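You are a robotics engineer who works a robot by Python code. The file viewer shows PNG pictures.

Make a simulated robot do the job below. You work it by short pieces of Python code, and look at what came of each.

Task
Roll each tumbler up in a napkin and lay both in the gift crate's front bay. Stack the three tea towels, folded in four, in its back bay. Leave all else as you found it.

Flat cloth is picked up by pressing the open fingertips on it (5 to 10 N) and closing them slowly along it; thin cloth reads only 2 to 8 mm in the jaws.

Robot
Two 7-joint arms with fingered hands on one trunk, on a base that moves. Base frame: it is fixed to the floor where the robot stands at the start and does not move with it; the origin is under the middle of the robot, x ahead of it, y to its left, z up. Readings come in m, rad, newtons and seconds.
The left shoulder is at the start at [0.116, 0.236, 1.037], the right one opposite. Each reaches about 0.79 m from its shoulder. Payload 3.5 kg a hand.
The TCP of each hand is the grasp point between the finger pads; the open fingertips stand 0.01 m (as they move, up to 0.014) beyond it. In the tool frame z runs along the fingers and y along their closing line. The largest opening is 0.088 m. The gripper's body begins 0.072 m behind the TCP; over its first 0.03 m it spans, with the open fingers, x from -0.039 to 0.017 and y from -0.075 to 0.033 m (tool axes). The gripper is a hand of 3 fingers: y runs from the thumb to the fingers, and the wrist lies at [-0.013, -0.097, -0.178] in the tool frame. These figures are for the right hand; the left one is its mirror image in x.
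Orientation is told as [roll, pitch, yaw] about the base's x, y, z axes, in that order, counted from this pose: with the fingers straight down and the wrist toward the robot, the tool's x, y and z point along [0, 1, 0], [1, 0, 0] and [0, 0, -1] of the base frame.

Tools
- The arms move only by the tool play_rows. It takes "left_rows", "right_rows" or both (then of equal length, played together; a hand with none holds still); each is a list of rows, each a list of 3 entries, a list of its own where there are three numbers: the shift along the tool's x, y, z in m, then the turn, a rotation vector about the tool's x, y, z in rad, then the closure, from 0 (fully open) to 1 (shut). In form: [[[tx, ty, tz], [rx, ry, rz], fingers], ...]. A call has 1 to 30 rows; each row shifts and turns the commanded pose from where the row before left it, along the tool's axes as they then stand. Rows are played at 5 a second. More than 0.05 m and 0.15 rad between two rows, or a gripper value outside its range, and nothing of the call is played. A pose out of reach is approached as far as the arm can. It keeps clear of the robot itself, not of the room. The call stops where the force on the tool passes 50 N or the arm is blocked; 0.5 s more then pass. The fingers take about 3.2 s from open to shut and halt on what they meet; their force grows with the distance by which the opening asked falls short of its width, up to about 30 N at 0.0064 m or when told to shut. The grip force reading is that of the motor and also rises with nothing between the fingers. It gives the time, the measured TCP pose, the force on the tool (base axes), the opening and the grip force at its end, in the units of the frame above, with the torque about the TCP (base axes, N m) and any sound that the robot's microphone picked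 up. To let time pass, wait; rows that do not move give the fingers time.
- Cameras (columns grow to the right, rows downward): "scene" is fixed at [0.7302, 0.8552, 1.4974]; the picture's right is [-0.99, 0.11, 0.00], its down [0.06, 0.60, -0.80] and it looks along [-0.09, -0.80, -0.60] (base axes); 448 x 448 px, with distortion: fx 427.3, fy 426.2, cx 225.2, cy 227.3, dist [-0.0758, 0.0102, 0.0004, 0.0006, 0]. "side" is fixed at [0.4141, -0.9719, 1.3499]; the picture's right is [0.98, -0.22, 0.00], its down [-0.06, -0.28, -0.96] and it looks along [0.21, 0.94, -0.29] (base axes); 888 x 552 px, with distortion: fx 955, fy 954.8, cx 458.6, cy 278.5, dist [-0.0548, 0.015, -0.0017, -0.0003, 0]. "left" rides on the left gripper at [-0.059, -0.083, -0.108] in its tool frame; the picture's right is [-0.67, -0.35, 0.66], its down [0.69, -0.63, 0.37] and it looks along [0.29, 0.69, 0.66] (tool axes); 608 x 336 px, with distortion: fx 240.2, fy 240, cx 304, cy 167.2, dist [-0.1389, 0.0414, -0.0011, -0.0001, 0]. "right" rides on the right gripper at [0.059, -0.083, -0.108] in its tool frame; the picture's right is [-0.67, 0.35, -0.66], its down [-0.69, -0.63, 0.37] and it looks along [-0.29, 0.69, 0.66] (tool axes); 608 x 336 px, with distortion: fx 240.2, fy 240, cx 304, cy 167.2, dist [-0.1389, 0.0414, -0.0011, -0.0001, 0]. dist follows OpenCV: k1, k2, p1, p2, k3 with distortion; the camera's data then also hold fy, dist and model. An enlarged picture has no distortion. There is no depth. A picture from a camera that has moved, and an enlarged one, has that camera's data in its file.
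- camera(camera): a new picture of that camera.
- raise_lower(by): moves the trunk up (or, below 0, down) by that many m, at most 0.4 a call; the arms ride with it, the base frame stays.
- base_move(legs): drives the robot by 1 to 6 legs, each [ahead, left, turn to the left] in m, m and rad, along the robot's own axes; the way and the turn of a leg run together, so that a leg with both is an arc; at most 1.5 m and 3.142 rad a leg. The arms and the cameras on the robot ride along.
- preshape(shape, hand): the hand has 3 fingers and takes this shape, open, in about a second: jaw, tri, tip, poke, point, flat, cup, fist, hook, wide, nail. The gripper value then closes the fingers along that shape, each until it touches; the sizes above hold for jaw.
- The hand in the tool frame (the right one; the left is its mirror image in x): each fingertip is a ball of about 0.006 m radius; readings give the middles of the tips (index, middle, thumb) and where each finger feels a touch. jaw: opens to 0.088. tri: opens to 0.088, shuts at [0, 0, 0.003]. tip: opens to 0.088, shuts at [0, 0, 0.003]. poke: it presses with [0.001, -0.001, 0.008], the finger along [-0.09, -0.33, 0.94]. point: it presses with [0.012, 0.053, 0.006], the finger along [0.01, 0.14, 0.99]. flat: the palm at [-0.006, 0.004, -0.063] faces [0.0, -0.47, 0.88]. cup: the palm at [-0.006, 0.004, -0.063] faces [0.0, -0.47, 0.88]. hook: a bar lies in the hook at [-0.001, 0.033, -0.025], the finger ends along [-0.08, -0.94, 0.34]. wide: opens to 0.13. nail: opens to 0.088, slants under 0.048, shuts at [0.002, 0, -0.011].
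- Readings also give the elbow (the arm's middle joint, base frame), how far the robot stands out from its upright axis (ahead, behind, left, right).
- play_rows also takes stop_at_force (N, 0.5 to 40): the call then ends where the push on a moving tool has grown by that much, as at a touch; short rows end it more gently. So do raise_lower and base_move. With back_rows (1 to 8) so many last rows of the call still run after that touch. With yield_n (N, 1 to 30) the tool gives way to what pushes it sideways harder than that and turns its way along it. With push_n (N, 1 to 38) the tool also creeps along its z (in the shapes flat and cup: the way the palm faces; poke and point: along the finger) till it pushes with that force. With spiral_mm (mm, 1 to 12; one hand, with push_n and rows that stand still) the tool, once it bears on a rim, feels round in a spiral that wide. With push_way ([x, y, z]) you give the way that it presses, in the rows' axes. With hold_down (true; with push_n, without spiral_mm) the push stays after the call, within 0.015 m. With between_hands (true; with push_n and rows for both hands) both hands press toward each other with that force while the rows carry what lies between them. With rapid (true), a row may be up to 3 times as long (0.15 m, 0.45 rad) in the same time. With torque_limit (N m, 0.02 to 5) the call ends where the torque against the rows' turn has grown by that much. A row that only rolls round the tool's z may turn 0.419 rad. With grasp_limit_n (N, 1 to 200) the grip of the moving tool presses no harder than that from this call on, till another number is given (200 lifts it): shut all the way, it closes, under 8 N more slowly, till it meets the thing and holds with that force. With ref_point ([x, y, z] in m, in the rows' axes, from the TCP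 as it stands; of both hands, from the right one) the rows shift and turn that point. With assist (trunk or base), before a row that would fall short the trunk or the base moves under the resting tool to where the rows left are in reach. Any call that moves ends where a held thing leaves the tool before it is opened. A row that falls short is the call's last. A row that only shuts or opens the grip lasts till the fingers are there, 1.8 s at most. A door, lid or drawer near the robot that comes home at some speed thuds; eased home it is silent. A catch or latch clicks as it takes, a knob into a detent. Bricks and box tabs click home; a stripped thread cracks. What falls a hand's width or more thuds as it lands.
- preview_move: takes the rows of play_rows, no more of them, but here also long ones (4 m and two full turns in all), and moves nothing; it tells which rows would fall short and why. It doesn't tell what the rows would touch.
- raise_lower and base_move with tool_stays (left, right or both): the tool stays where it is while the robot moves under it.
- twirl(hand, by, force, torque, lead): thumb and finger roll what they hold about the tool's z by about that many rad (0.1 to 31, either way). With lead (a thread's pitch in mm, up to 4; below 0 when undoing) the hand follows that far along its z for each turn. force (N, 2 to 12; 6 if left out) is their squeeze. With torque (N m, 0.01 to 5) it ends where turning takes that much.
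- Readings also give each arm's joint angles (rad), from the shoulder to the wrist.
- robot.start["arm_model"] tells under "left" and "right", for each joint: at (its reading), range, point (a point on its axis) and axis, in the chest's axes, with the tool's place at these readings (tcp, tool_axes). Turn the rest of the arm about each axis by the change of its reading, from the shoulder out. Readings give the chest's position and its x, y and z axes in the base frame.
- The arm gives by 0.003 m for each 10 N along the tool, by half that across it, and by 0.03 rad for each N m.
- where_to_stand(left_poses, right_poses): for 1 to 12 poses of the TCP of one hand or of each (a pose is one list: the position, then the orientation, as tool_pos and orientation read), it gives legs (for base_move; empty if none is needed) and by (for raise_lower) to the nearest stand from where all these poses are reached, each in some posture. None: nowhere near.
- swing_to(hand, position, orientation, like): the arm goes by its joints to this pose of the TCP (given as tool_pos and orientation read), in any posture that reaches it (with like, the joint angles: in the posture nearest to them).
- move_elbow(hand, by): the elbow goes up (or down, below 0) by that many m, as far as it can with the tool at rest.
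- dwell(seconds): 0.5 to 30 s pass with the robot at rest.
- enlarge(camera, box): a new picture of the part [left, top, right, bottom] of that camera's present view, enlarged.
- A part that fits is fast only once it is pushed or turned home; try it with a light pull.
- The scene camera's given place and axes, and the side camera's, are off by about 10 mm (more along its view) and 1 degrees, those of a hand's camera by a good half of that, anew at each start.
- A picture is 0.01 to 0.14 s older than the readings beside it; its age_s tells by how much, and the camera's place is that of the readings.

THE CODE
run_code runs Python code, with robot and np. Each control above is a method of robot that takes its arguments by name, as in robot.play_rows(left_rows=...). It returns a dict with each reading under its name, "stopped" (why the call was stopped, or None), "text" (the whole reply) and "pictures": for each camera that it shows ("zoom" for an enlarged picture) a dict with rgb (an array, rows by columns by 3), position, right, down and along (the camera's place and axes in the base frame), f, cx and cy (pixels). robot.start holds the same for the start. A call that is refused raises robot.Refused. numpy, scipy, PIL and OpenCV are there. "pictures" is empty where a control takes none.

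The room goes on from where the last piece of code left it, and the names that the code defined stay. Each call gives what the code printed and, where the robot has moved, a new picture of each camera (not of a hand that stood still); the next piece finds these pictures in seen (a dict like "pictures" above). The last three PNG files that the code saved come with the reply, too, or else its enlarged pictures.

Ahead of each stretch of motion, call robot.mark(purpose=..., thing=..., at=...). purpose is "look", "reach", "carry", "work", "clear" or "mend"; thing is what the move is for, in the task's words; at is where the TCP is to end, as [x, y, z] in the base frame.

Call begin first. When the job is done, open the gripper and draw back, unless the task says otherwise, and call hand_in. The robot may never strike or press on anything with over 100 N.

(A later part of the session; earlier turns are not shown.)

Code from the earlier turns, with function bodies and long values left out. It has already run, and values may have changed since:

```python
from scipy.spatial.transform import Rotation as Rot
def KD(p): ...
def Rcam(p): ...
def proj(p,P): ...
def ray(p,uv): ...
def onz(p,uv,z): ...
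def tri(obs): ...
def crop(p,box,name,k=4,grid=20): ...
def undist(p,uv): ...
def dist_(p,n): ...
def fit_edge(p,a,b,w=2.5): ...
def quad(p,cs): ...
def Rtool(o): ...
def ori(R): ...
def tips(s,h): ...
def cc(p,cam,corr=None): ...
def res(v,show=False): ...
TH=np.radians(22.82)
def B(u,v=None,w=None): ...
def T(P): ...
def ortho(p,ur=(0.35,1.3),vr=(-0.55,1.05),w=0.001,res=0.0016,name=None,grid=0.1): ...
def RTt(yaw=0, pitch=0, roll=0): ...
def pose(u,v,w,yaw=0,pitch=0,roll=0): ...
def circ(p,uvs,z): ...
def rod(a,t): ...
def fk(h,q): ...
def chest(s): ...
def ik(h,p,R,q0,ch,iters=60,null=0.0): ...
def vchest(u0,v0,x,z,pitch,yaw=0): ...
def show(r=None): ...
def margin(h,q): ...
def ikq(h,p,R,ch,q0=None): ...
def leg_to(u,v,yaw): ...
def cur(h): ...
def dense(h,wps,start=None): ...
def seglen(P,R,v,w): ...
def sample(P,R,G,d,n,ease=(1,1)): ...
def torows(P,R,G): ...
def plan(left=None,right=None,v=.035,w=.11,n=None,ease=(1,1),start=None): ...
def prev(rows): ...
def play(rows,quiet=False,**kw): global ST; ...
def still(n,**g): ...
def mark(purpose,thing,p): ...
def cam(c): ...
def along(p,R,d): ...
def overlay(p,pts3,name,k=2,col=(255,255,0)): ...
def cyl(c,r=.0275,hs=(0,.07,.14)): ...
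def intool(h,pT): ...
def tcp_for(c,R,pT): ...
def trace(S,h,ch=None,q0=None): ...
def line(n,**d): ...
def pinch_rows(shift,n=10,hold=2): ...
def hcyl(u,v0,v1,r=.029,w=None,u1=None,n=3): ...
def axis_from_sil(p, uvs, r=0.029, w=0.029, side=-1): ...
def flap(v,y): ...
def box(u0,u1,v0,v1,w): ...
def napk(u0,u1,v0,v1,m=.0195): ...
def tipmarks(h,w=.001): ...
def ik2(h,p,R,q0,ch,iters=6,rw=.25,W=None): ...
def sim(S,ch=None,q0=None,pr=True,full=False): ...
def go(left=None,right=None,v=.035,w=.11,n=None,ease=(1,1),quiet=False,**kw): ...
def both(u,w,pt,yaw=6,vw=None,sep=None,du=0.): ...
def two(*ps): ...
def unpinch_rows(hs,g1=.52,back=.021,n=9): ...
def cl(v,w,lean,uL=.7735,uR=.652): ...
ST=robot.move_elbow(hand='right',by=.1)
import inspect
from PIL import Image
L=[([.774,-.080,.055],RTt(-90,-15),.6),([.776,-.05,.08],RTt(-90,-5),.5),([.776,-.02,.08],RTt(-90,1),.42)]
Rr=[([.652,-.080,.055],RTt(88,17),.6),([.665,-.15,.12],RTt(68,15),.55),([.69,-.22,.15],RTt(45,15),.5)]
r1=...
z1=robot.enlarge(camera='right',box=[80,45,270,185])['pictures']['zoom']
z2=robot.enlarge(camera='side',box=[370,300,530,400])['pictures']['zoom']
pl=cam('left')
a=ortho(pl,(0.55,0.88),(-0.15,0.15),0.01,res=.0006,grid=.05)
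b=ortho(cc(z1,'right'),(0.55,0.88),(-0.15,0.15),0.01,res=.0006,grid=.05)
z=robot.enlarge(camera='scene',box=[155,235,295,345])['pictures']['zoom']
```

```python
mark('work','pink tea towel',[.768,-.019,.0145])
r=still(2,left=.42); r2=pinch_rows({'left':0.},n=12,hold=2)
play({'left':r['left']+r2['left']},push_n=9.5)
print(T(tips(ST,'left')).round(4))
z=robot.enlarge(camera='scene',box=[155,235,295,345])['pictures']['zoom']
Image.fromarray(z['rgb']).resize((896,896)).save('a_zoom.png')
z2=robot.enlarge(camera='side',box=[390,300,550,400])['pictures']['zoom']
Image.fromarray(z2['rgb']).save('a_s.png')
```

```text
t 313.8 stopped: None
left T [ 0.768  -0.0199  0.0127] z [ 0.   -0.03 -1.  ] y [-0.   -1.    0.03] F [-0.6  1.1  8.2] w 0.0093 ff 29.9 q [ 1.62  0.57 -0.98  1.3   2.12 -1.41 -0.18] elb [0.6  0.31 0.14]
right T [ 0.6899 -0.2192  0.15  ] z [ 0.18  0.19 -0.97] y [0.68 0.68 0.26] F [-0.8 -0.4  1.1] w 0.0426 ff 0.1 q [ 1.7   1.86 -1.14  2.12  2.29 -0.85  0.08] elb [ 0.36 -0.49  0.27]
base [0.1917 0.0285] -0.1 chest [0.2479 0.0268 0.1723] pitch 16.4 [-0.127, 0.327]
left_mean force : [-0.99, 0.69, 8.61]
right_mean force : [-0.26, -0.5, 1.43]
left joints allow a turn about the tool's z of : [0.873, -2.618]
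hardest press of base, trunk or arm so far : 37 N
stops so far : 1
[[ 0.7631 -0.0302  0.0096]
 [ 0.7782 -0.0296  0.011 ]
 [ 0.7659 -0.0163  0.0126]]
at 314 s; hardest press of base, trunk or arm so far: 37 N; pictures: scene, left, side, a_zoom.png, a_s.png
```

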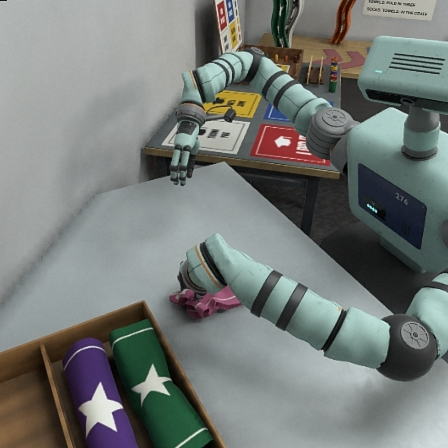

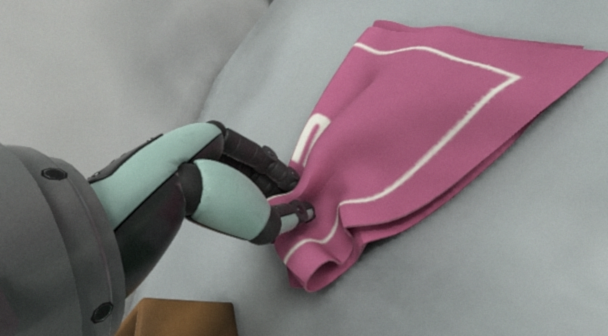

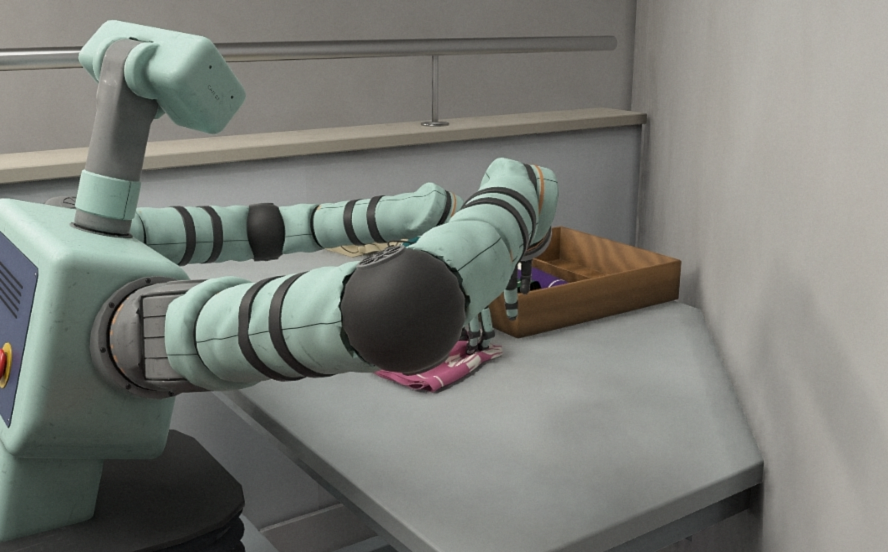

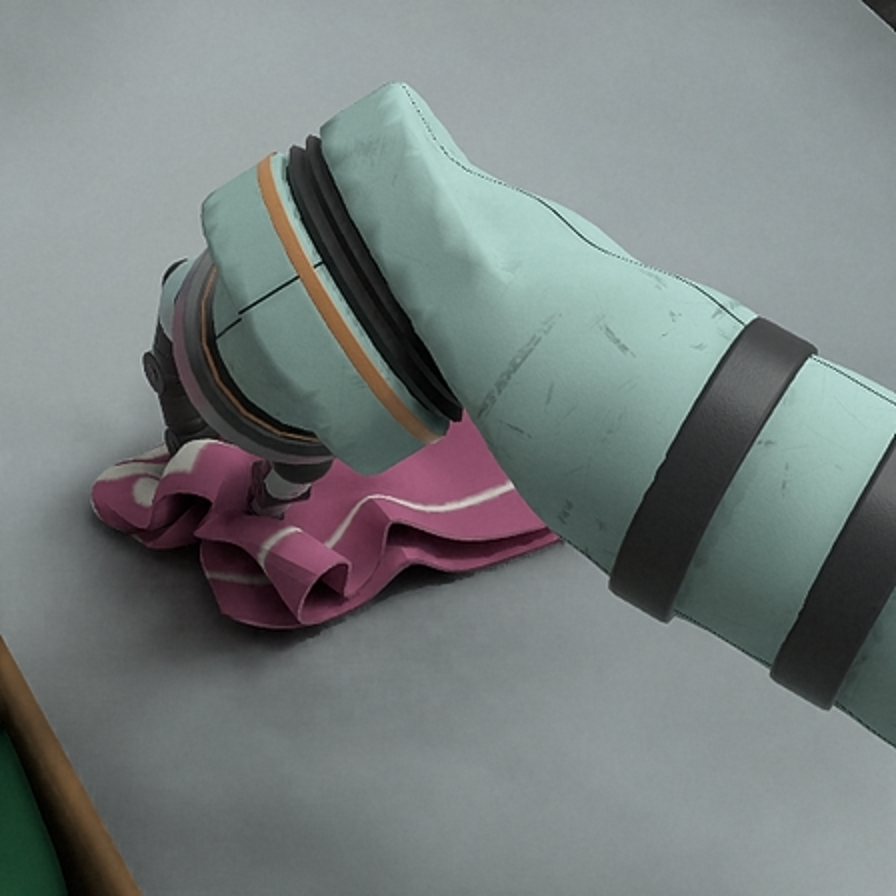

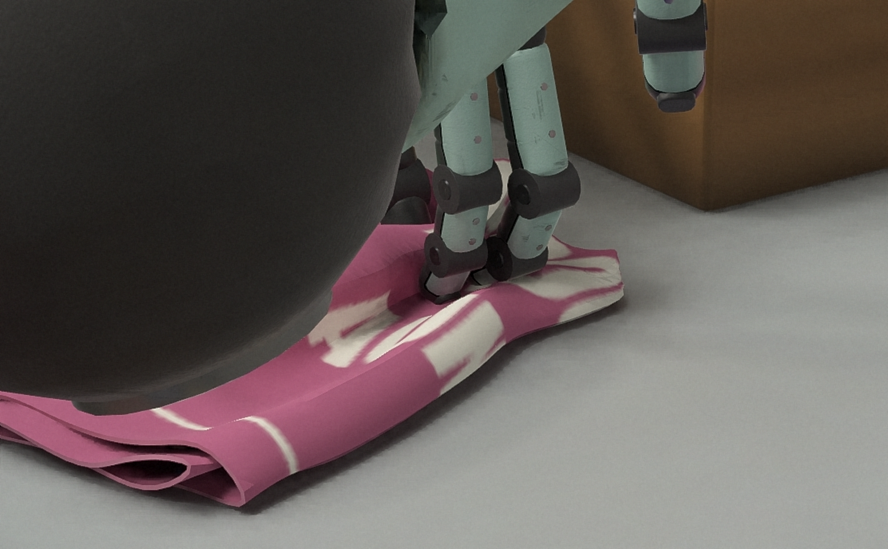

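```python
mark('carry','pink tea towel',[.76,0.0,.26])
Lp=[([.765,-.02,.04],RTt(-90,1),1.),([.745,-.018,.12],RTt(-85,2),1.),([.745,-.01,.2],RTt(-72,5),1.),([.77,0.0,.26],RTt(-55,10),1.)]
rows,S=plan(left=Lp,v=.025,w=.07); q=sim(S)['left']
def turn_sim(q,pT,R,a,b,n=15):
    for t in np.linspace(0,1,n+1)[1:]:
        x=np.array(a)*(1-t)+np.array(b)*t
        ch=vchest(x[0],x[1],.058,1.04,16.4,x[2])
        q,e,J=ik2('left',B(pT),R,q,ch,iters=10)
    print('after turn',q.round(2),round(e,4),'elb',T(J[3]).round(2),'sh',T(J[1]).round(3))
    return q,ch
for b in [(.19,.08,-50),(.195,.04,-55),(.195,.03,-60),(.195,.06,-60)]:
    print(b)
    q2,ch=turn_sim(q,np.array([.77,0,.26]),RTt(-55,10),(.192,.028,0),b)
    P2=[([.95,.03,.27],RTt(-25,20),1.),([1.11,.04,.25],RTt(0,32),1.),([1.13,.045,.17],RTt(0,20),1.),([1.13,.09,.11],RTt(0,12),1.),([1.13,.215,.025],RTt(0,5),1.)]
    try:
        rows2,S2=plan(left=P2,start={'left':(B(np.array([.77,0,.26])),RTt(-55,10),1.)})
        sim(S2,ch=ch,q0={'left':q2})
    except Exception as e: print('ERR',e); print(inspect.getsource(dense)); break
```

```text
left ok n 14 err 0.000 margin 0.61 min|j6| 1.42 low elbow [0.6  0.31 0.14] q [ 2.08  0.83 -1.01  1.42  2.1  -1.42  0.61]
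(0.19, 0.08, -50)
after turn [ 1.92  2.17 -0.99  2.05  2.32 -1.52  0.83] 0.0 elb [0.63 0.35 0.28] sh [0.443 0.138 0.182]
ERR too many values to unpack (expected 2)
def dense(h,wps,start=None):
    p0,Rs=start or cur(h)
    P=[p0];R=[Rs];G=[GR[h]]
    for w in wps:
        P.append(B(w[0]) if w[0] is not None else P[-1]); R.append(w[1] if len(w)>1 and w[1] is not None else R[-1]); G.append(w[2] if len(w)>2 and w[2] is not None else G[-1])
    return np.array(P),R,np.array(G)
at 314 s; hardest press of base, trunk or arm so far: 37 N; pictures: none, as the robot has not moved
```

```python
for b in [(.19,.08,-45),(.19,.08,-50),(.195,.05,-55),(.195,.06,-60)]:
    print(b)
    q2,ch=turn_sim(q,np.array([.77,0,.26]),RTt(-55,10),(.192,.028,0),b)
    P2=[([.95,.03,.27],RTt(-25,20),1.),([1.11,.04,.25],RTt(0,32),1.),([1.13,.045,.17],RTt(0,20),1.),([1.13,.09,.11],RTt(0,12),1.),([1.13,.215,.025],RTt(0,5),1.)]
    rows2,S2=plan(left=P2,start={'left':(B(np.array([.77,0,.26])),RTt(-55,10))})
    sim(S2,ch=ch,q0={'left':q2},full=(b[2]==-50))
```

```text
(0.19, 0.08, -45)
after turn [ 1.93  2.01 -0.98  2.02  2.27 -1.51  0.87] 0.0 elb [0.64 0.36 0.28] sh [0.437 0.16  0.182]
left ok n 21 err 0.000 margin 0.49 min|j6| 1.00 low elbow [0.73 0.25 0.19] q [ 1.31  1.49 -1.06  0.56  1.81 -1.    0.5 ]
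(0.19, 0.08, -50)
after turn [ 1.92  2.17 -0.99  2.05  2.32 -1.52  0.83] 0.0 elb [0.63 0.35 0.28] sh [0.443 0.138 0.182]
   [ 0.77 -0.    0.26] [ 1.92  2.17 -0.99  2.05  2.32 -1.52  0.83] 0.0 [0.63 0.35 0.28]
   [0.783 0.003 0.262] [ 1.92  2.16 -1.    2.02  2.28 -1.51  0.84] 0.0 [0.63 0.35 0.28]
   [0.807 0.008 0.265] [ 1.9   2.16 -1.01  1.98  2.22 -1.49  0.86] 0.0 [0.64 0.35 0.28]
   [0.839 0.014 0.267] [ 1.88  2.14 -1.03  1.92  2.12 -1.47  0.89] 0.0 [0.64 0.35 0.28]
   [0.873 0.02  0.269] [ 1.86  2.12 -1.05  1.85  2.02 -1.44  0.92] 0.0 [0.65 0.34 0.28]
   [0.907 0.025 0.27 ] [ 1.84  2.08 -1.06  1.78  1.91 -1.41  0.96] 0.0 [0.65 0.33 0.28]
   [0.941 0.029 0.27 ] [ 1.82  2.04 -1.08  1.71  1.8  -1.38  1.  ] 0.0 [0.66 0.32 0.28]
   [0.977 0.032 0.269] [ 1.79  1.98 -1.09  1.62  1.67 -1.35  1.06] 0.0 [0.67 0.31 0.28]
   [1.017 0.034 0.267] [ 1.77  1.9  -1.11  1.52  1.51 -1.32  1.13] 0.0 [0.69 0.29 0.28]
   [1.057 0.036 0.263] [ 1.75  1.81 -1.13  1.39  1.34 -1.29  1.21] 0.0 [0.7  0.27 0.27]
   [1.09  0.038 0.257] [ 1.74  1.73 -1.14  1.27  1.22 -1.26  1.26] 0.0 [0.71 0.24 0.26]
   [1.11 0.04 0.25] [ 1.73  1.67 -1.15  1.17  1.16 -1.22  1.27] 0.0 [0.72 0.23 0.26]
   [1.122 0.042 0.224] [ 1.71  1.63 -1.17  1.07  1.21 -1.19  1.21] 0.0 [0.73 0.22 0.26]
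   [1.129 0.044 0.184] [ 1.67  1.58 -1.18  0.95  1.32 -1.17  1.12] 0.0 [0.73 0.2  0.25]
   [1.13  0.052 0.152] [ 1.63  1.56 -1.19  0.9   1.41 -1.16  1.06] 0.0 [0.73 0.2  0.24]
   [1.13  0.075 0.124] [ 1.57  1.58 -1.19  0.87  1.51 -1.13  0.98] 0.0 [0.73 0.21 0.23]
   [1.13  0.1   0.101] [ 1.5   1.61 -1.2   0.84  1.59 -1.09  0.91] 0.0 [0.73 0.22 0.23]
   [1.13  0.125 0.079] [ 1.44  1.62 -1.2   0.81  1.68 -1.05  0.83] 0.0 [0.73 0.23 0.22]
   [1.13  0.153 0.058] [ 1.36  1.64 -1.2   0.76  1.77 -1.    0.72] 0.0 [0.73 0.23 0.22]
   [1.13  0.181 0.041] [ 1.29  1.64 -1.19  0.7   1.88 -0.96  0.61] 0.0 [0.73 0.24 0.21]
   [1.13  0.203 0.03 ] [ 1.23  1.64 -1.18  0.65  1.96 -0.94  0.52] 0.0 [0.73 0.24 0.21]
   [1.13  0.215 0.025] [ 1.2   1.64 -1.17  0.62  2.   -0.92  0.46] 0.0 [0.73 0.24 0.2 ]
left ok n 21 err 0.000 margin 0.40 min|j6| 0.92 low elbow [0.73 0.24 0.2 ] q [ 1.2   1.64 -1.17  0.62  2.   -0.92  0.46]
(0.195, 0.05, -55)
after turn [ 1.93  2.42 -1.01  2.08  2.44 -1.54  0.71] 0.0 elb [0.61 0.33 0.26] sh [0.452 0.086 0.182]
left ok n 21 err 0.000 margin 0.14 min|j6| 0.79 low elbow [0.73 0.21 0.22] q [ 1.15  1.8  -1.51  0.61  2.47 -0.79  0.22]
(0.195, 0.06, -60)
after turn [ 1.95  2.53 -1.02  2.08  2.46 -1.58  0.7 ] 0.0 elb [0.6  0.33 0.26] sh [0.454 0.074 0.182]
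left ok n 21 err 0.000 margin 0.04 min|j6| 0.73 low elbow [0.73 0.19 0.23] q [ 1.26  1.86 -1.9   0.6   2.8  -0.74  0.06]
at 314 s; hardest press of base, trunk or arm so far: 37 N; pictures: none, as the robot has not moved
```

```python
go(left=Lp,v=.025,w=.07)
z2=robot.enlarge(camera='side',box=[380,130,600,380])['pictures']['zoom']
Image.fromarray(z2['rgb']).save('a_s.png')
z=robot.enlarge(camera='scene',box=[110,120,300,310])['pictures']['zoom']
Image.fromarray(z['rgb']).resize((896,896)).save('a_zoom.png')
```

```text
left ok n 14 err 0.000 margin 0.61 min|j6| 1.42 low elbow [0.6  0.31 0.14] q [ 2.08  0.83 -1.01  1.42  2.1  -1.42  0.61]
t 317.0 stopped: None
left T [ 0.7714 -0.0001  0.2577] z [ 0.1  -0.14 -0.98] y [ 0.56 -0.81  0.17] F [-1.3 -1.6 -1.1] w 0.009 ff 29.9 q [ 2.07  0.81 -0.99  1.41  2.09 -1.44  0.62] elb [0.58 0.34 0.29]
right T [ 0.6902 -0.2192  0.15  ] z [ 0.18  0.19 -0.97] y [0.68 0.68 0.26] F [-0.2 -1.2  0.8] w 0.0426 ff 0.1 q [ 1.7   1.87 -1.14  2.13  2.29 -0.85  0.08] elb [ 0.36 -0.49  0.27]
base [0.1917 0.0285] -0.1 chest [0.2486 0.027  0.1723] pitch 16.4 [-0.127, 0.328]
left joints allow a turn about the tool's z of : [1.222, -2.094]
hardest press of base, trunk or arm so far : 37 N
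stops so far : 1
at 318 s; hardest press of base, trunk or arm so far: 37 N; pictures: scene, left, side, a_s.png, a_zoom.png
```

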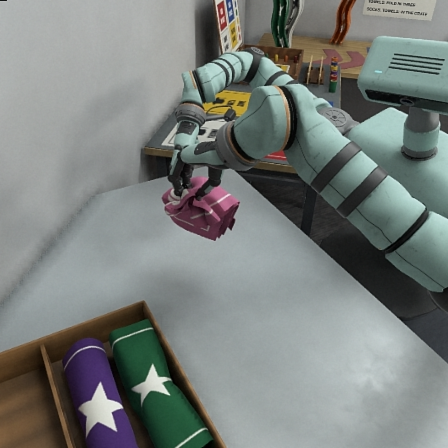

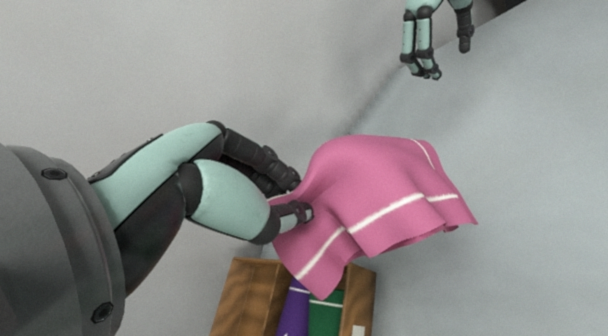

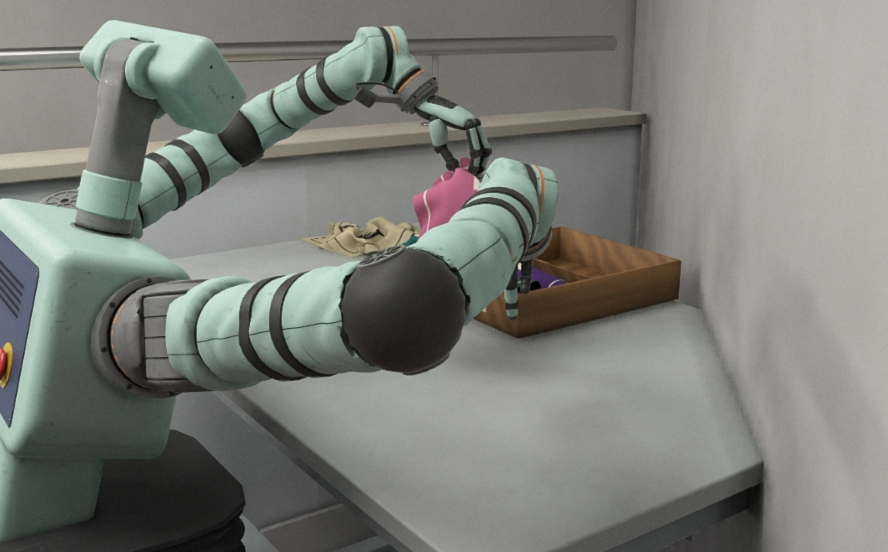

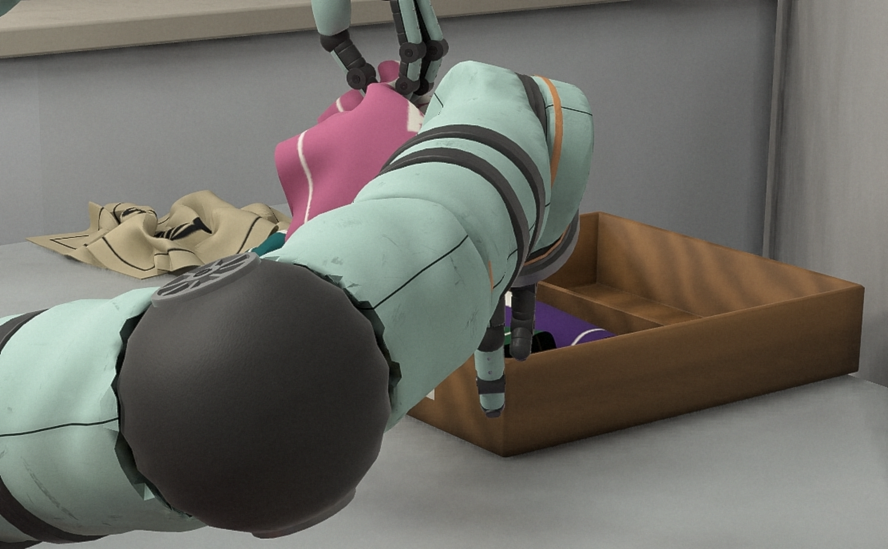

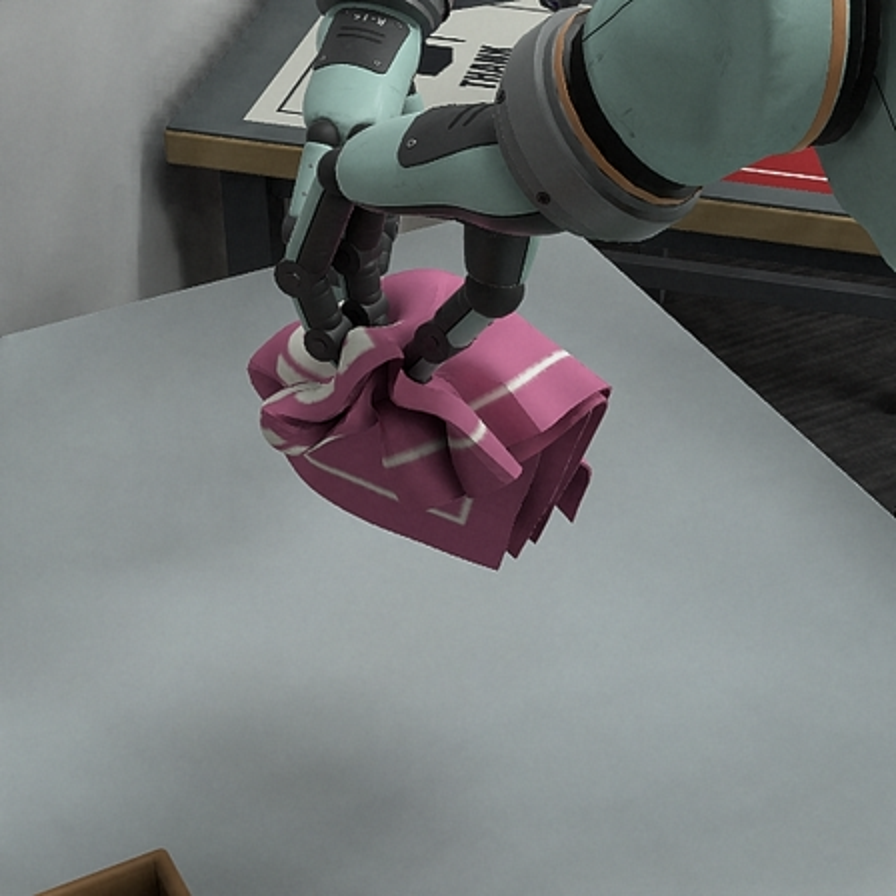

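```python
mark('carry','pink tea towel',[.77,0.0,.26])
leg=leg_to(.188,.07,-45); print(leg)
ST=robot.base_move(legs=[leg],tool_stays='left'); show()
z2=robot.enlarge(camera='side',box=[380,130,600,380])['pictures']['zoom']
Image.fromarray(z2['rgb']).save('a_s.png')
```

```text
[-0.019887040604241447, 0.03789396191603231, -0.7841140280923422]
t 324.4 stopped: stopped in leg 1: the robot was blocked (the scanner: something stands in the base's way); the commanded pose is now the measured one
left T [ 0.7709 -0.0002  0.2574] z [ 0.1  -0.14 -0.99] y [ 0.56 -0.81  0.17] F [-1.8  0.   0.8] w 0.009 ff 30.2 q [ 1.96  1.47 -0.97  1.82  2.15 -1.49  0.83] elb [0.63 0.36 0.29]
right T [ 0.5312 -0.3855  0.1502] z [ 0.24  0.09 -0.97] y [0.91 0.33 0.26] F [-0.6  0.   0.2] w 0.0426 ff 0.0 q [ 1.7   1.86 -1.14  2.12  2.29 -0.85  0.08] elb [ 0.12 -0.49  0.27]
base [0.1825 0.0509] -25.2 chest [0.2362 0.0259 0.1723] pitch 16.4 [-0.127, 0.328]
hardest press of base, trunk or arm so far : 37 N
stops so far : 2
stopped in leg 1 : the robot was blocked (the scanner: something stands in the base's way); the commanded pose is now the measured one
at 324 s; hardest press of base, trunk or arm so far: 37 N; pictures: scene, right, side, a_s.png
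```

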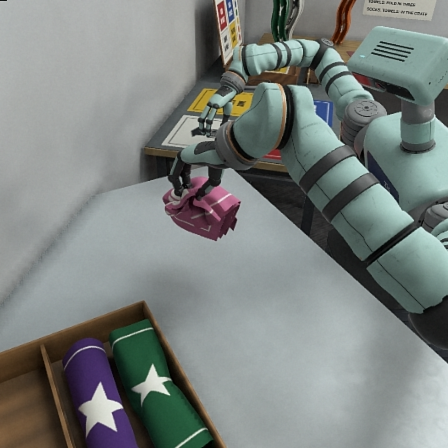

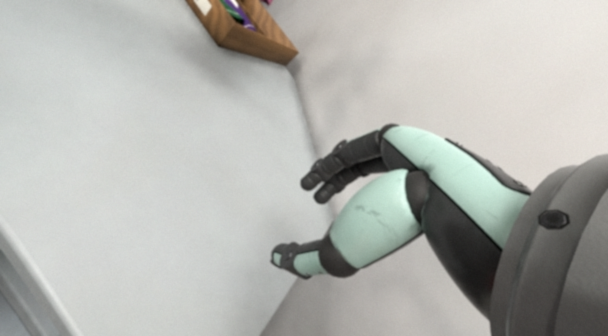

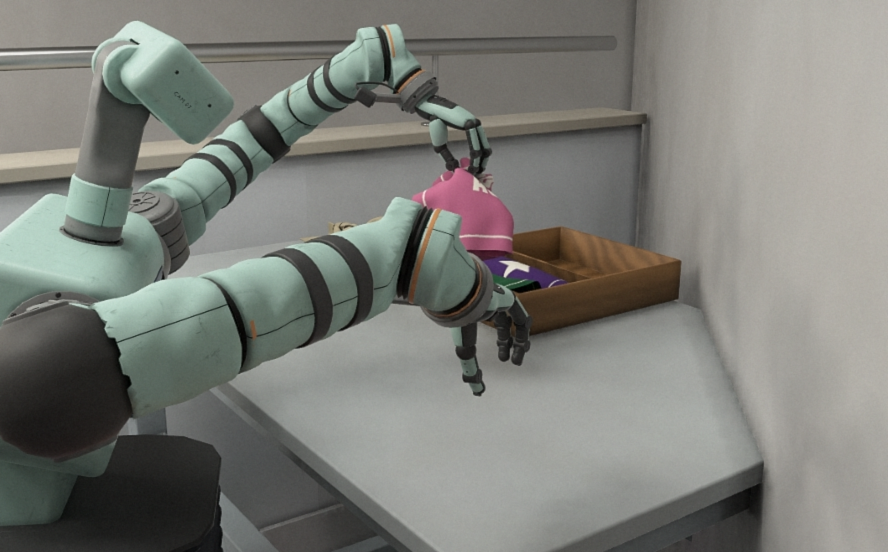

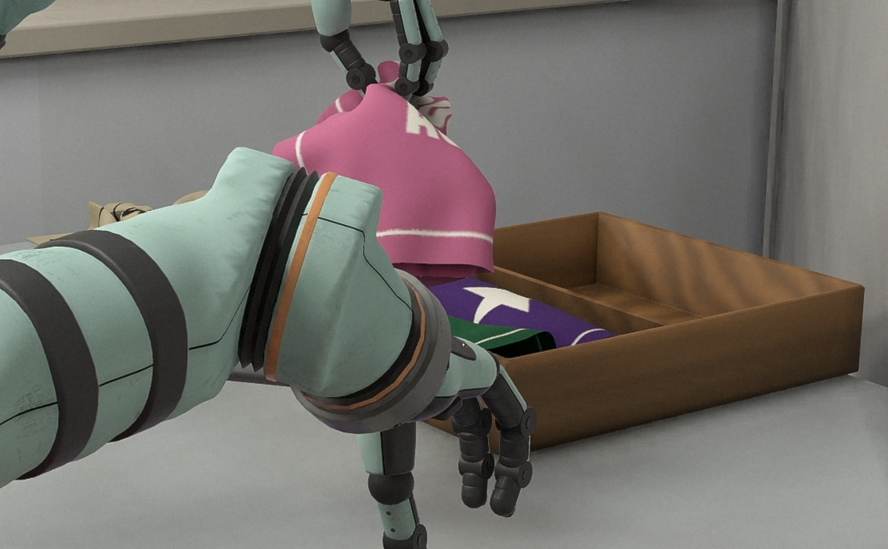

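```python
print(ST['stands out'])
ch=chest(ST); q0=np.array(ST['left_joint angles'])
for uu in (1.122,1.13):
  for pt in (5,10,14,18,22):
    P2=[([.95,.03,.27],RTt(-25,20),1.),([1.10,.04,.25],RTt(0,38),1.),([uu,.045,.17],RTt(0,pt+14),1.),([uu,.09,.11],RTt(0,pt+7),1.),([uu,.215,.025],RTt(0,pt),1.)]
    rows2,S2=plan(left=P2); print(uu,pt,end=' '); sim(S2)
r=robot.where_to_stand(left_poses=[list(B(np.array([1.13,.215,.02])))+list(ori(RTt(0,3))),list(B(np.array([1.13,.05,.17])))+list(ori(RTt(0,15)))]); print(r['text'])
```

```text
[0.6, 0.26, 0.54, 0.59]
1.122 5 left BAD n 22 err 0.036 margin 0.21 min|j6| 0.92 low elbow [0.69 0.24 0.18] q [ 1.61  0.97 -1.03  0.35  1.55 -1.07  0.49]
1.122 10 left BAD n 21 err 0.025 margin 0.16 min|j6| 0.89 low elbow [0.69 0.25 0.18] q [ 1.61  1.03 -1.27  0.43  1.68 -0.89  0.52]
1.122 14 left ok n 21 err 0.001 margin 0.12 min|j6| 0.81 low elbow [0.69 0.21 0.18] q [ 1.64  0.89 -0.96  0.15  1.48 -0.81  0.29]
1.122 18 left ok n 21 err 0.000 margin 0.51 min|j6| 0.76 low elbow [0.69 0.27 0.17] q [ 1.53  1.06 -1.08  0.54  1.37 -0.76  0.62]
1.122 22 left ok n 21 err 0.000 margin 0.66 min|j6| 0.67 low elbow [0.68 0.29 0.17] q [ 1.51  1.13 -1.18  0.69  1.25 -0.67  0.8 ]
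1.13 5 left BAD n 22 err 0.046 margin 0.02 min|j6| 0.84 low elbow [0.69 0.19 0.18] q [ 1.69  0.84 -1.03  0.05  1.59 -1.02  0.29]
1.13 10 left BAD n 21 err 0.032 margin 0.02 min|j6| 0.83 low elbow [0.69 0.2  0.18] q [ 1.67  0.84 -1.11  0.05  1.67 -0.9   0.25]
1.13 14 left BAD n 21 err 0.061 margin 0.02 min|j6| 0.77 low elbow [0.69 0.2  0.17] q [ 1.66  0.85 -1.2   0.07  1.75 -0.79  0.22]
1.13 18 left ok n 21 err 0.000 margin 0.27 min|j6| 0.74 low elbow [0.69 0.24 0.17] q [ 1.58  0.95 -1.    0.31  1.41 -0.74  0.41]
1.13 22 left ok n 21 err 0.000 margin 0.53 min|j6| 0.66 low elbow [0.69 0.27 0.16] q [ 1.52  1.07 -1.14  0.56  1.3  -0.66  0.68]
legs: None
by: None
at 324 s; hardest press of base, trunk or arm so far: 37 N; pictures: scene, side
```

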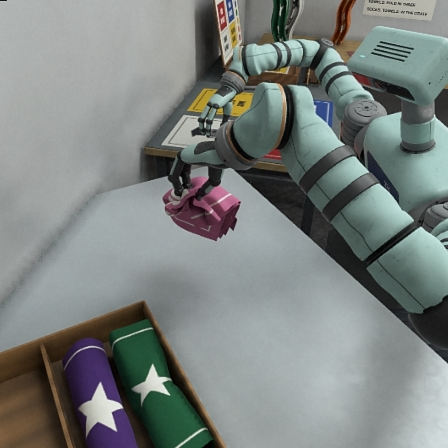

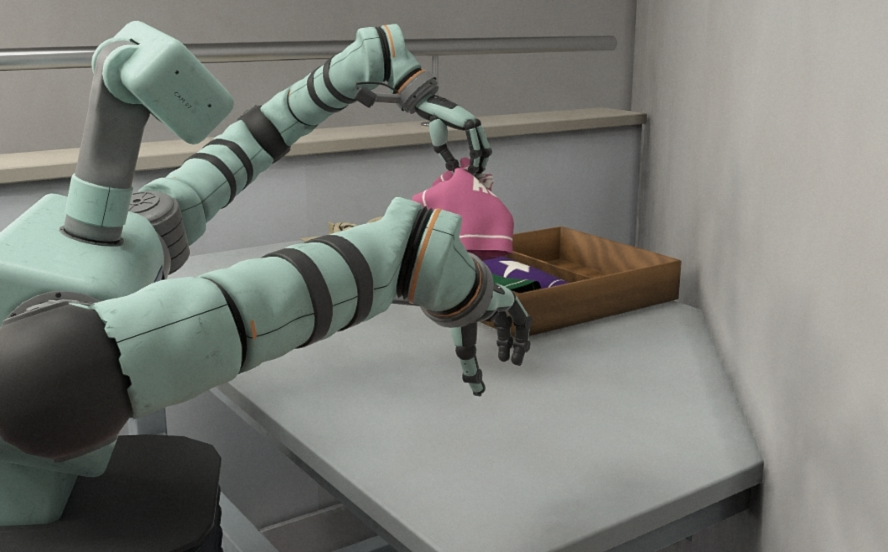

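```python
z2=robot.enlarge(camera='side',box=[0,370,330,552])['pictures']['zoom']
Image.fromarray(z2['rgb']).save('a_s.png')
pd=cam('side')
def tobase(P,b):
    d=np.array(P).reshape(-1,3)[:,:2]-b[:2]; c,s=np.cos(np.radians(b[2])),np.sin(np.radians(b[2]))
    return np.stack([d[:,0]*c+d[:,1]*s,-d[:,0]*s+d[:,1]*c],1)
for z in (.25,.3,.35,.4,.45,.5):
    A=[tobase(T(onz(pd,np.array(uv,float),z)),np.array([.1917,.0285,-.1]))[0].round(3).tolist() for uv in [(176,430),(243,490),(243,505)]]
    Bq=[tobase(T(onz(pd,np.array(uv,float),z)),np.array([.1825,.0509,-25.2]))[0].round(3).tolist() for uv in [(120,436),(183,436),(213,446),(221,462),(218,505),(205,540)]]
    print(z,A,'|',Bq)
```

```text
0.25 [[0.558, 1.25], [0.575, 0.842], [0.547, 0.776]] | [[-0.15, 1.336], [0.015, 1.311], [0.097, 1.239], [0.123, 1.144], [0.128, 0.927], [0.109, 0.779]]
0.3 [[0.525, 1.144], [0.541, 0.754], [0.514, 0.692]] | [[-0.129, 1.227], [0.029, 1.203], [0.107, 1.134], [0.131, 1.043], [0.136, 0.836], [0.118, 0.695]]
0.35 [[0.491, 1.038], [0.507, 0.667], [0.481, 0.607]] | [[-0.108, 1.118], [0.042, 1.095], [0.117, 1.029], [0.14, 0.943], [0.145, 0.746], [0.127, 0.612]]
0.4 [[0.458, 0.933], [0.473, 0.58], [0.448, 0.523]] | [[-0.087, 1.009], [0.056, 0.987], [0.127, 0.924], [0.149, 0.842], [0.153, 0.655], [0.137, 0.528]]
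0.45 [[0.425, 0.827], [0.439, 0.493], [0.415, 0.439]] | [[-0.066, 0.9], [0.07, 0.879], [0.137, 0.82], [0.158, 0.742], [0.162, 0.565], [0.146, 0.444]]
0.5 [[0.391, 0.721], [0.404, 0.406], [0.383, 0.355]] | [[-0.044, 0.791], [0.083, 0.771], [0.147, 0.715], [0.166, 0.642], [0.17, 0.474], [0.155, 0.36]]
at 324 s; hardest press of base, trunk or arm so far: 37 N; pictures: a_s.png
```

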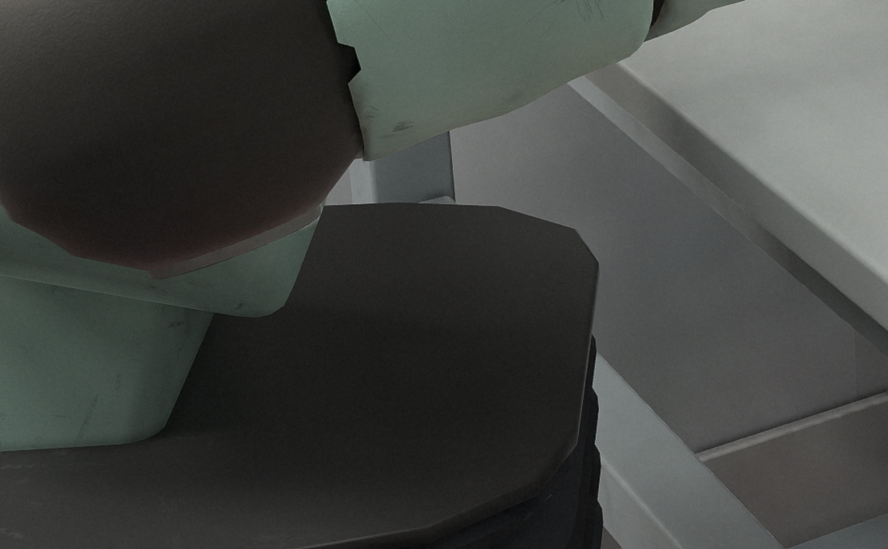

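```python
for z in (.6,.65,.68,.70,.72,.75):
    A=[tobase(T(onz(pd,np.array(uv,float),z)),np.array([.1917,.0285,-.1]))[0].round(3).tolist() for uv in [(176,430),(243,490),(243,505)]]
    Bq=[tobase(T(onz(pd,np.array(uv,float),z)),np.array([.1825,.0509,-25.2]))[0].round(3).tolist() for uv in [(120,436),(183,436),(213,446),(221,460),(214,523),(198,545)]]
    print(z,A,'|',Bq)
print({k:v for k,v in robot.start.items() if k not in('pictures','arm_model','text')})
```

```text
0.6 [[0.324, 0.51], [0.336, 0.231], [0.317, 0.186]] | [[-0.002, 0.572], [0.11, 0.555], [0.166, 0.506], [0.183, 0.448], [0.184, 0.239], [0.165, 0.18]]
0.65 [[0.291, 0.404], [0.302, 0.144], [0.284, 0.102]] | [[0.019, 0.463], [0.124, 0.447], [0.176, 0.401], [0.192, 0.347], [0.193, 0.152], [0.175, 0.097]]
0.68 [[0.271, 0.341], [0.281, 0.092], [0.264, 0.052]] | [[0.031, 0.398], [0.132, 0.382], [0.182, 0.338], [0.197, 0.287], [0.198, 0.099], [0.181, 0.047]]
0.7 [[0.258, 0.299], [0.268, 0.057], [0.251, 0.018]] | [[0.04, 0.354], [0.138, 0.339], [0.186, 0.296], [0.201, 0.247], [0.202, 0.065], [0.185, 0.013]]
0.72 [[0.244, 0.256], [0.254, 0.022], [0.238, -0.016]] | [[0.048, 0.31], [0.143, 0.296], [0.19, 0.254], [0.204, 0.206], [0.205, 0.03], [0.189, -0.02]]
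0.75 [[0.224, 0.193], [0.234, -0.03], [0.218, -0.066]] | [[0.061, 0.245], [0.151, 0.231], [0.196, 0.191], [0.21, 0.146], [0.21, -0.022], [0.195, -0.07]]
{'stopped': None, 'time': 0.0, 'left_tool_pos': [0.4452, 0.3415, 1.1141], 'left_orientation': [-0.002, 0.0, 0.0], 'left_contact_force': [0.0, 0.0, 0.0], 'left_wrist_torque': [0.0, 0.0, 0.0], 'left_gripper_width': 0.0876, 'left_finger_force': 0.0, 'left_shape': 'jaw', 'left_fingertips': [[-0.0052, 0.0487, 0.0016], [0.0087, 0.0504, 0.0031], [-0.0005, -0.0498, 0.0017]], 'left_joint angles': [1.302, 1.843, -0.222, 2.011, 2.409, -1.977, 1.356], 'left_elbow': [0.168, 0.517, 1.138], 'right_tool_pos': [0.3993, -0.0658, 1.1386], 'right_orientation': [0.0, 0.002, 0.002], 'right_contact_force': [0.0, 0.0, 0.0], 'right_wrist_torque': [0.0, 0.0, 0.0], 'right_gripper_width': 0.0876, 'right_finger_force': 0.0, 'right_shape': 'jaw', 'right_fingertips': [[0.006, 0.0492, 0.002], [-0.0086, 0.0499, 0.0036], [-0.0002, -0.0491, 0.0005]], 'right_joint angles': [2.557, 1.107, -1.239, 2.059, -2.046, 2.101, -2.32], 'right_elbow': [0.296, -0.361, 1.262], 'trunk travel left (down, up)': [-0.125, 0.329], 'robot x, y, heading': [0.0004, 0.0008, 0.001], 'stands out': [0.51, 0.24, 0.59, 0.42], 'chest position': [0.0584, 0.001, 1.0388], 'chest axes': [[0.9588, -0.0003, -0.2842], [0.0, 1.0, -0.001], [0.2842, 0.0009, 0.9588]]}
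at 324 s; hardest press of base, trunk or arm so far: 37 N; pictures: none, as the robot has not moved
```

```python
def endpose(legs):
    x,y,a=ST['robot x, y, heading']
    for l in legs or []:
        th=l[2]; k=1 if abs(th)<1e-6 else np.sin(th/2)/(th/2)
        d=Rot.from_euler('z',a+th/2).as_matrix()@np.array([l[0]*k,l[1]*k,0]); x+=d[0];y+=d[1];a+=th
    p=T(np.array([x,y,0])); return np.round([p[0],p[1],np.degrees(a-TH)],3)
for pt in (0,3,6,9,12,15,18,21,25,30):
    r=robot.where_to_stand(left_poses=[list(B(np.array([1.128,.215,.02])))+list(ori(RTt(0,pt)))])
    print(pt,r['legs'],r['by'],endpose(r['legs']) if r['legs'] is not None else '')
for pt in (8,12,16):
    P2=[([.95,.03,.27],RTt(-25,20),1.),([1.10,.04,.25],RTt(0,38),1.),([1.128,.045,.17],RTt(0,pt+20),1.),([1.128,.09,.11],RTt(0,pt+12),1.),([1.128,.215,.025],RTt(0,pt),1.)]
    rows2,S2=plan(left=P2); r=robot.preview_move(left_rows=rows2['left']); print(pt,r['text'][:700])
```

```text
0 None None 
3 None None 
6 [[-0.075, 0.225, 0.0], [0.0, 0.0, -1.047]] 0.0 [  0.211   0.286 -85.215]
9 [[-0.075, 0.225, 0.0], [0.0, 0.0, -1.047]] 0.0 [  0.211   0.286 -85.215]
12 [[-0.075, 0.225, 0.0], [0.0, 0.0, -1.047]] 0.0 [  0.211   0.286 -85.215]
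15 [[-0.075, 0.225, 0.0], [0.0, 0.0, -1.047]] 0.0 [  0.211   0.286 -85.215]
18 [] -0.1 [  0.183   0.051 -25.226]
21 [] -0.1 [  0.183   0.051 -25.226]
25 [] -0.1 [  0.183   0.051 -25.226]
30 [] -0.1 [  0.183   0.051 -25.226]
8 left hand would fall short: row 13, 14, 17, 18, 19, 20 (row 13: the arm is stretched; short by 0.007 m and 0.017 rad; the last pose is in reach with the trunk moved by -0.1 m; with assist the robot looks for a place from which the rows are in reach)
left fingertips at the last pose, as now bent (base frame): [[0.969, 0.634, 0.891], [0.963, 0.647, 0.892], [0.955, 0.632, 0.892]]
12 left hand would fall short: row 18, 19, 20 (row 18: the arm is stretched; short by 0.034 m and 0.052 rad; the last pose is in reach with the trunk moved by -0.05 m; with assist the robot looks for a place from which the rows are in reach)
left fingertips at the last pose, as now bent (base frame): [[0.969, 0.634, 0.892], [0.963, 0.647, 0.893], [0.954, 0.633, 0.892]]
16 left hand would fall short: row 20 (row 20: the arm is stretched; short by 0.017 m and 0.017 rad; the last pose is in reach with the trunk moved by -0.05 m; with assist the robot looks for a place from which the rows are in reach)
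left fingertips at the last pose, as now bent (base frame): [[0.969, 0.634, 0.893], [0.963, 0.647, 0.894], [0.955, 0.633, 0.892]]
at 324 s; hardest press of base, trunk or arm so far: 37 N; pictures: scene, side
```

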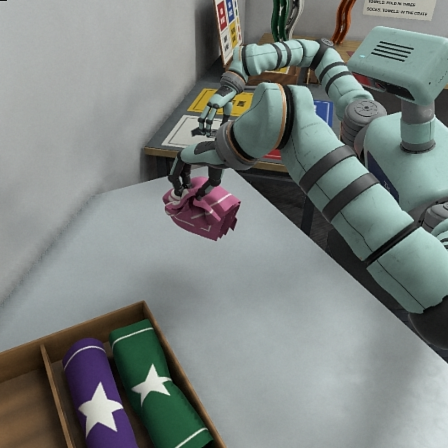

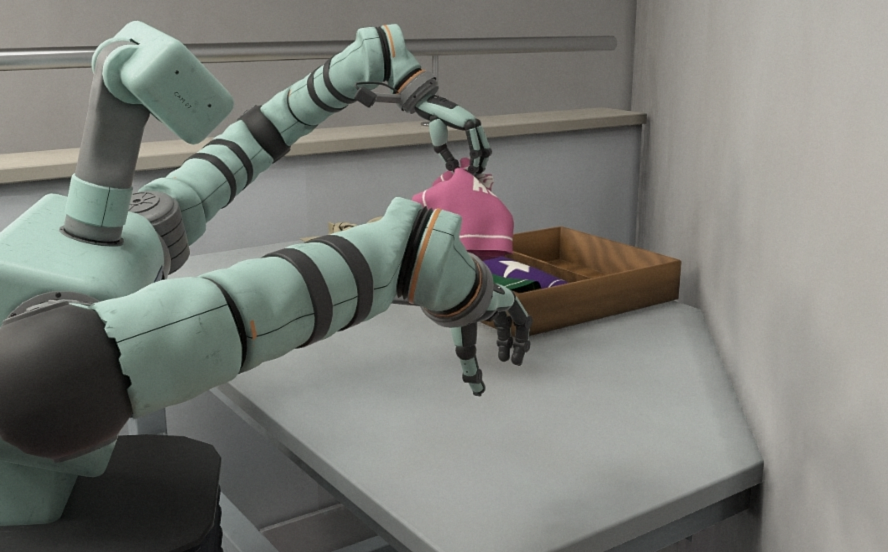

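```python
q=np.array(ST['left_joint angles'])
P2=[([.95,.03,.27],RTt(-25,20),1.),([1.11,.04,.25],RTt(0,30),1.),([1.13,.045,.17],RTt(0,16),1.),([1.13,.09,.11],RTt(0,8),1.),([1.13,.215,.02],RTt(0,1),1.)]
for b in [(.17,.12,-50),(.175,.16,-55),(.183,.18,-60),(.183,.22,-60),(.183,.22,-65),(.19,.26,-70)]:
    print(b)
    q2,ch=turn_sim(q,np.array([.77,0,.26]),RTt(-55,10),(.1825,.051,-25.2),b)
    rows2,S2=plan(left=P2); sim(S2,ch=ch,q0={'left':q2})
print([ (j['range']) for j in robot.start['arm_model']['left']['joints']] if 'joints' in robot.start['arm_model']['left'] else robot.start['arm_model']['left'])
```

```text
(0.17, 0.12, -50)
after turn [ 1.89  2.01 -0.98  1.96  2.22 -1.52  0.88] 0.0 elb [0.64 0.36 0.28] sh [0.423 0.179 0.181]
left BAD n 21 err 0.028 margin 0.02 min|j6| 1.12 low elbow [0.73 0.18 0.2 ] q [ 1.46  1.29 -0.57  0.05  1.4  -1.16  0.25]
(0.175, 0.16, -55)
after turn [ 1.9   2.04 -0.99  1.98  2.19 -1.55  0.97] 0.0 elb [0.66 0.36 0.28] sh [0.432 0.196 0.181]
left BAD n 21 err 0.005 margin 0.16 min|j6| 1.14 low elbow [0.74 0.22 0.19] q [ 1.31  1.43 -0.87  0.24  1.75 -1.14  0.41]
(0.183, 0.18, -60)
after turn [ 1.91  2.13 -0.99  2.01  2.2  -1.58  1.  ] 0.0 elb [0.67 0.36 0.28] sh [0.443 0.194 0.181]
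left ok n 21 err 0.000 margin 0.43 min|j6| 1.05 low elbow [0.74 0.25 0.2 ] q [ 1.1   1.64 -1.08  0.49  2.03 -1.05  0.53]
(0.183, 0.22, -60)
after turn [ 1.92  1.99 -1.01  1.96  2.13 -1.62  1.09] 0.0 elb [0.7  0.37 0.28] sh [0.442 0.234 0.182]
left ok n 21 err 0.000 margin 0.36 min|j6| 1.10 low elbow [0.74 0.28 0.19] q [ 1.15  1.58 -0.97  0.5   1.84 -1.1   0.64]
(0.183, 0.22, -65)
after turn [ 1.91  2.15 -1.01  1.99  2.17 -1.61  1.05] 0.0 elb [0.69 0.36 0.28] sh [0.443 0.211 0.182]
left ok n 21 err 0.000 margin 0.41 min|j6| 1.02 low elbow [0.74 0.26 0.2 ] q [ 1.01  1.7  -1.12  0.51  2.11 -1.02  0.57]
(0.19, 0.26, -70)
after turn [ 1.92  2.16 -1.02  1.99  2.14 -1.65  1.12] 0.0 elb [0.7  0.36 0.28] sh [0.448 0.228 0.182]
left ok n 21 err 0.000 margin 0.39 min|j6| 0.93 low elbow [0.75 0.28 0.22] q [ 0.95  1.81 -1.27  0.62  2.24 -0.93  0.62]
{'at': [1.30184, 1.84324, -0.22166, 2.00992, 2.40943, -1.97711, 1.35577], 'range': [[-1.15192, 2.96706], [-0.40143, 2.56563], [-2.56563, 2.56563], [0.03491, 2.51327], [-2.86234, 2.86234], [-2.86234, 2.86234], [-3.00197, 3.00197]], 'point': [[0.0362, 0.172, 0.0006], [0.0553, 0.2351, 0.0147], [0.0576, 0.3215, 0.0408], [0.0764, 0.5155, 0.1262], [0.1206, 0.4779, 0.2026], [0.201, 0.3518, 0.3268], [0.2453, 0.3519, 0.2942]], 'axis': [[0.0013, -0.9551, -0.2964], [0.2627, -0.2857, 0.9216], [-0.0253, -0.9569, -0.2894], [0.8832, 0.1143, -0.4549], [-0.4132, 0.6486, -0.6392], [-0.9039, -0.1848, -0.3857], [-0.8058, -0.0009, 0.5922]], 'slides': [False, False, False, False, False, False, False], 'tcp': [0.3448, 0.3393, 0.1843], 'tool_axes': [[-0.0004, 1.0, 0.0009], [0.9579, 0.0002, 0.2872], [0.2872, 0.001, -0.9579]]}
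at 324 s; hardest press of base, trunk or arm so far: 37 N; pictures: none, as the robot has not moved
```

```python
def legs_to(*stands):
    x,y,a=ST['robot x, y, heading']; out=[]
    for u,v,yaw in stands:
        P=B(u,v,0); th=TH+np.radians(yaw)-a
        d=Rot.from_euler('z',-(a+th/2)).as_matrix()@np.array([P[0]-x,P[1]-y,0])
        k=1 if abs(th)<1e-6 else (th/2)/np.sin(th/2)
        out.append([float(d[0]*k),float(d[1]*k),float(th)]); x,y,a=P[0],P[1],a+th
    return out
lg=legs_to((.155,.13,-46),(.183,.21,-64)); print(np.round(lg,3))
mark('carry','pink tea towel',[.77,0.0,.26])
ST=robot.base_move(legs=lg,tool_stays='left'); show()
```

```text
[[-0.069  0.049 -0.363]
 [-0.05   0.069 -0.314]]
t 330.8 stopped: None
left T [0.7711 0.0007 0.2578] z [ 0.1  -0.13 -0.99] y [ 0.56 -0.81  0.17] F [-1.2 -0.3 -0.1] w 0.009 ff 29.8 q [ 1.86  2.16 -0.97  1.99  2.19 -1.59  1.02] elb [0.68 0.36 0.28]
right T [ 0.1821 -0.347   0.1504] z [ 0.25 -0.08 -0.97] y [ 0.91 -0.31  0.26] F [ 0.4 -0.1  0.1] w 0.0426 ff 0.1 q [ 1.71  1.86 -1.14  2.12  2.29 -0.85  0.08] elb [-0.21 -0.17  0.27]
base [0.184  0.2127] -64.1 chest [0.2094 0.1589 0.1717] pitch 16.4 [-0.126, 0.328]
hardest press of base, trunk or arm so far : 37 N
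stops so far : 2
at 331 s; hardest press of base, trunk or arm so far: 37 N; pictures: scene, right, side
```

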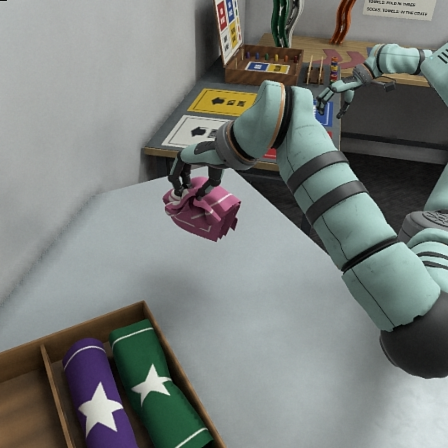

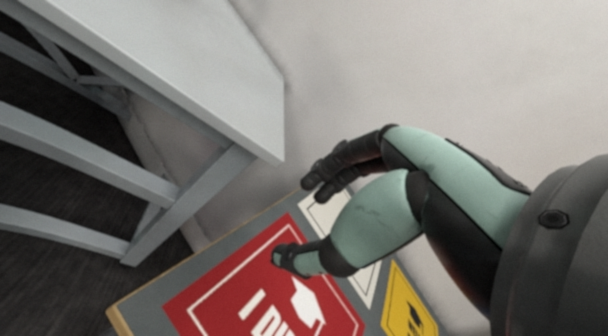

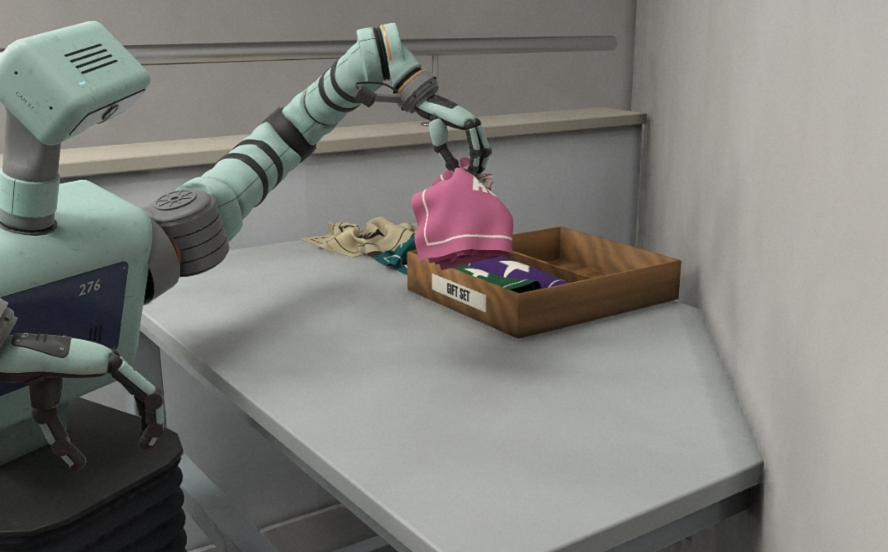

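```python
zs=cc(robot.enlarge(camera='side',box=[385,140,545,290])['pictures']['zoom'],'side')
zc=cc(robot.enlarge(camera='scene',box=[150,155,250,255])['pictures']['zoom'],'scene')
print(zs['rgb'].shape,zc['rgb'].shape)
Image.fromarray(zs['rgb']).save('a_s.png'); Image.fromarray(zc['rgb']).resize((896,896)).save('a_zoom.png')
```

```text
(549, 888, 3) (448, 448, 3)
at 331 s; hardest press of base, trunk or arm so far: 37 N; pictures: a_s.png, a_zoom.png
```

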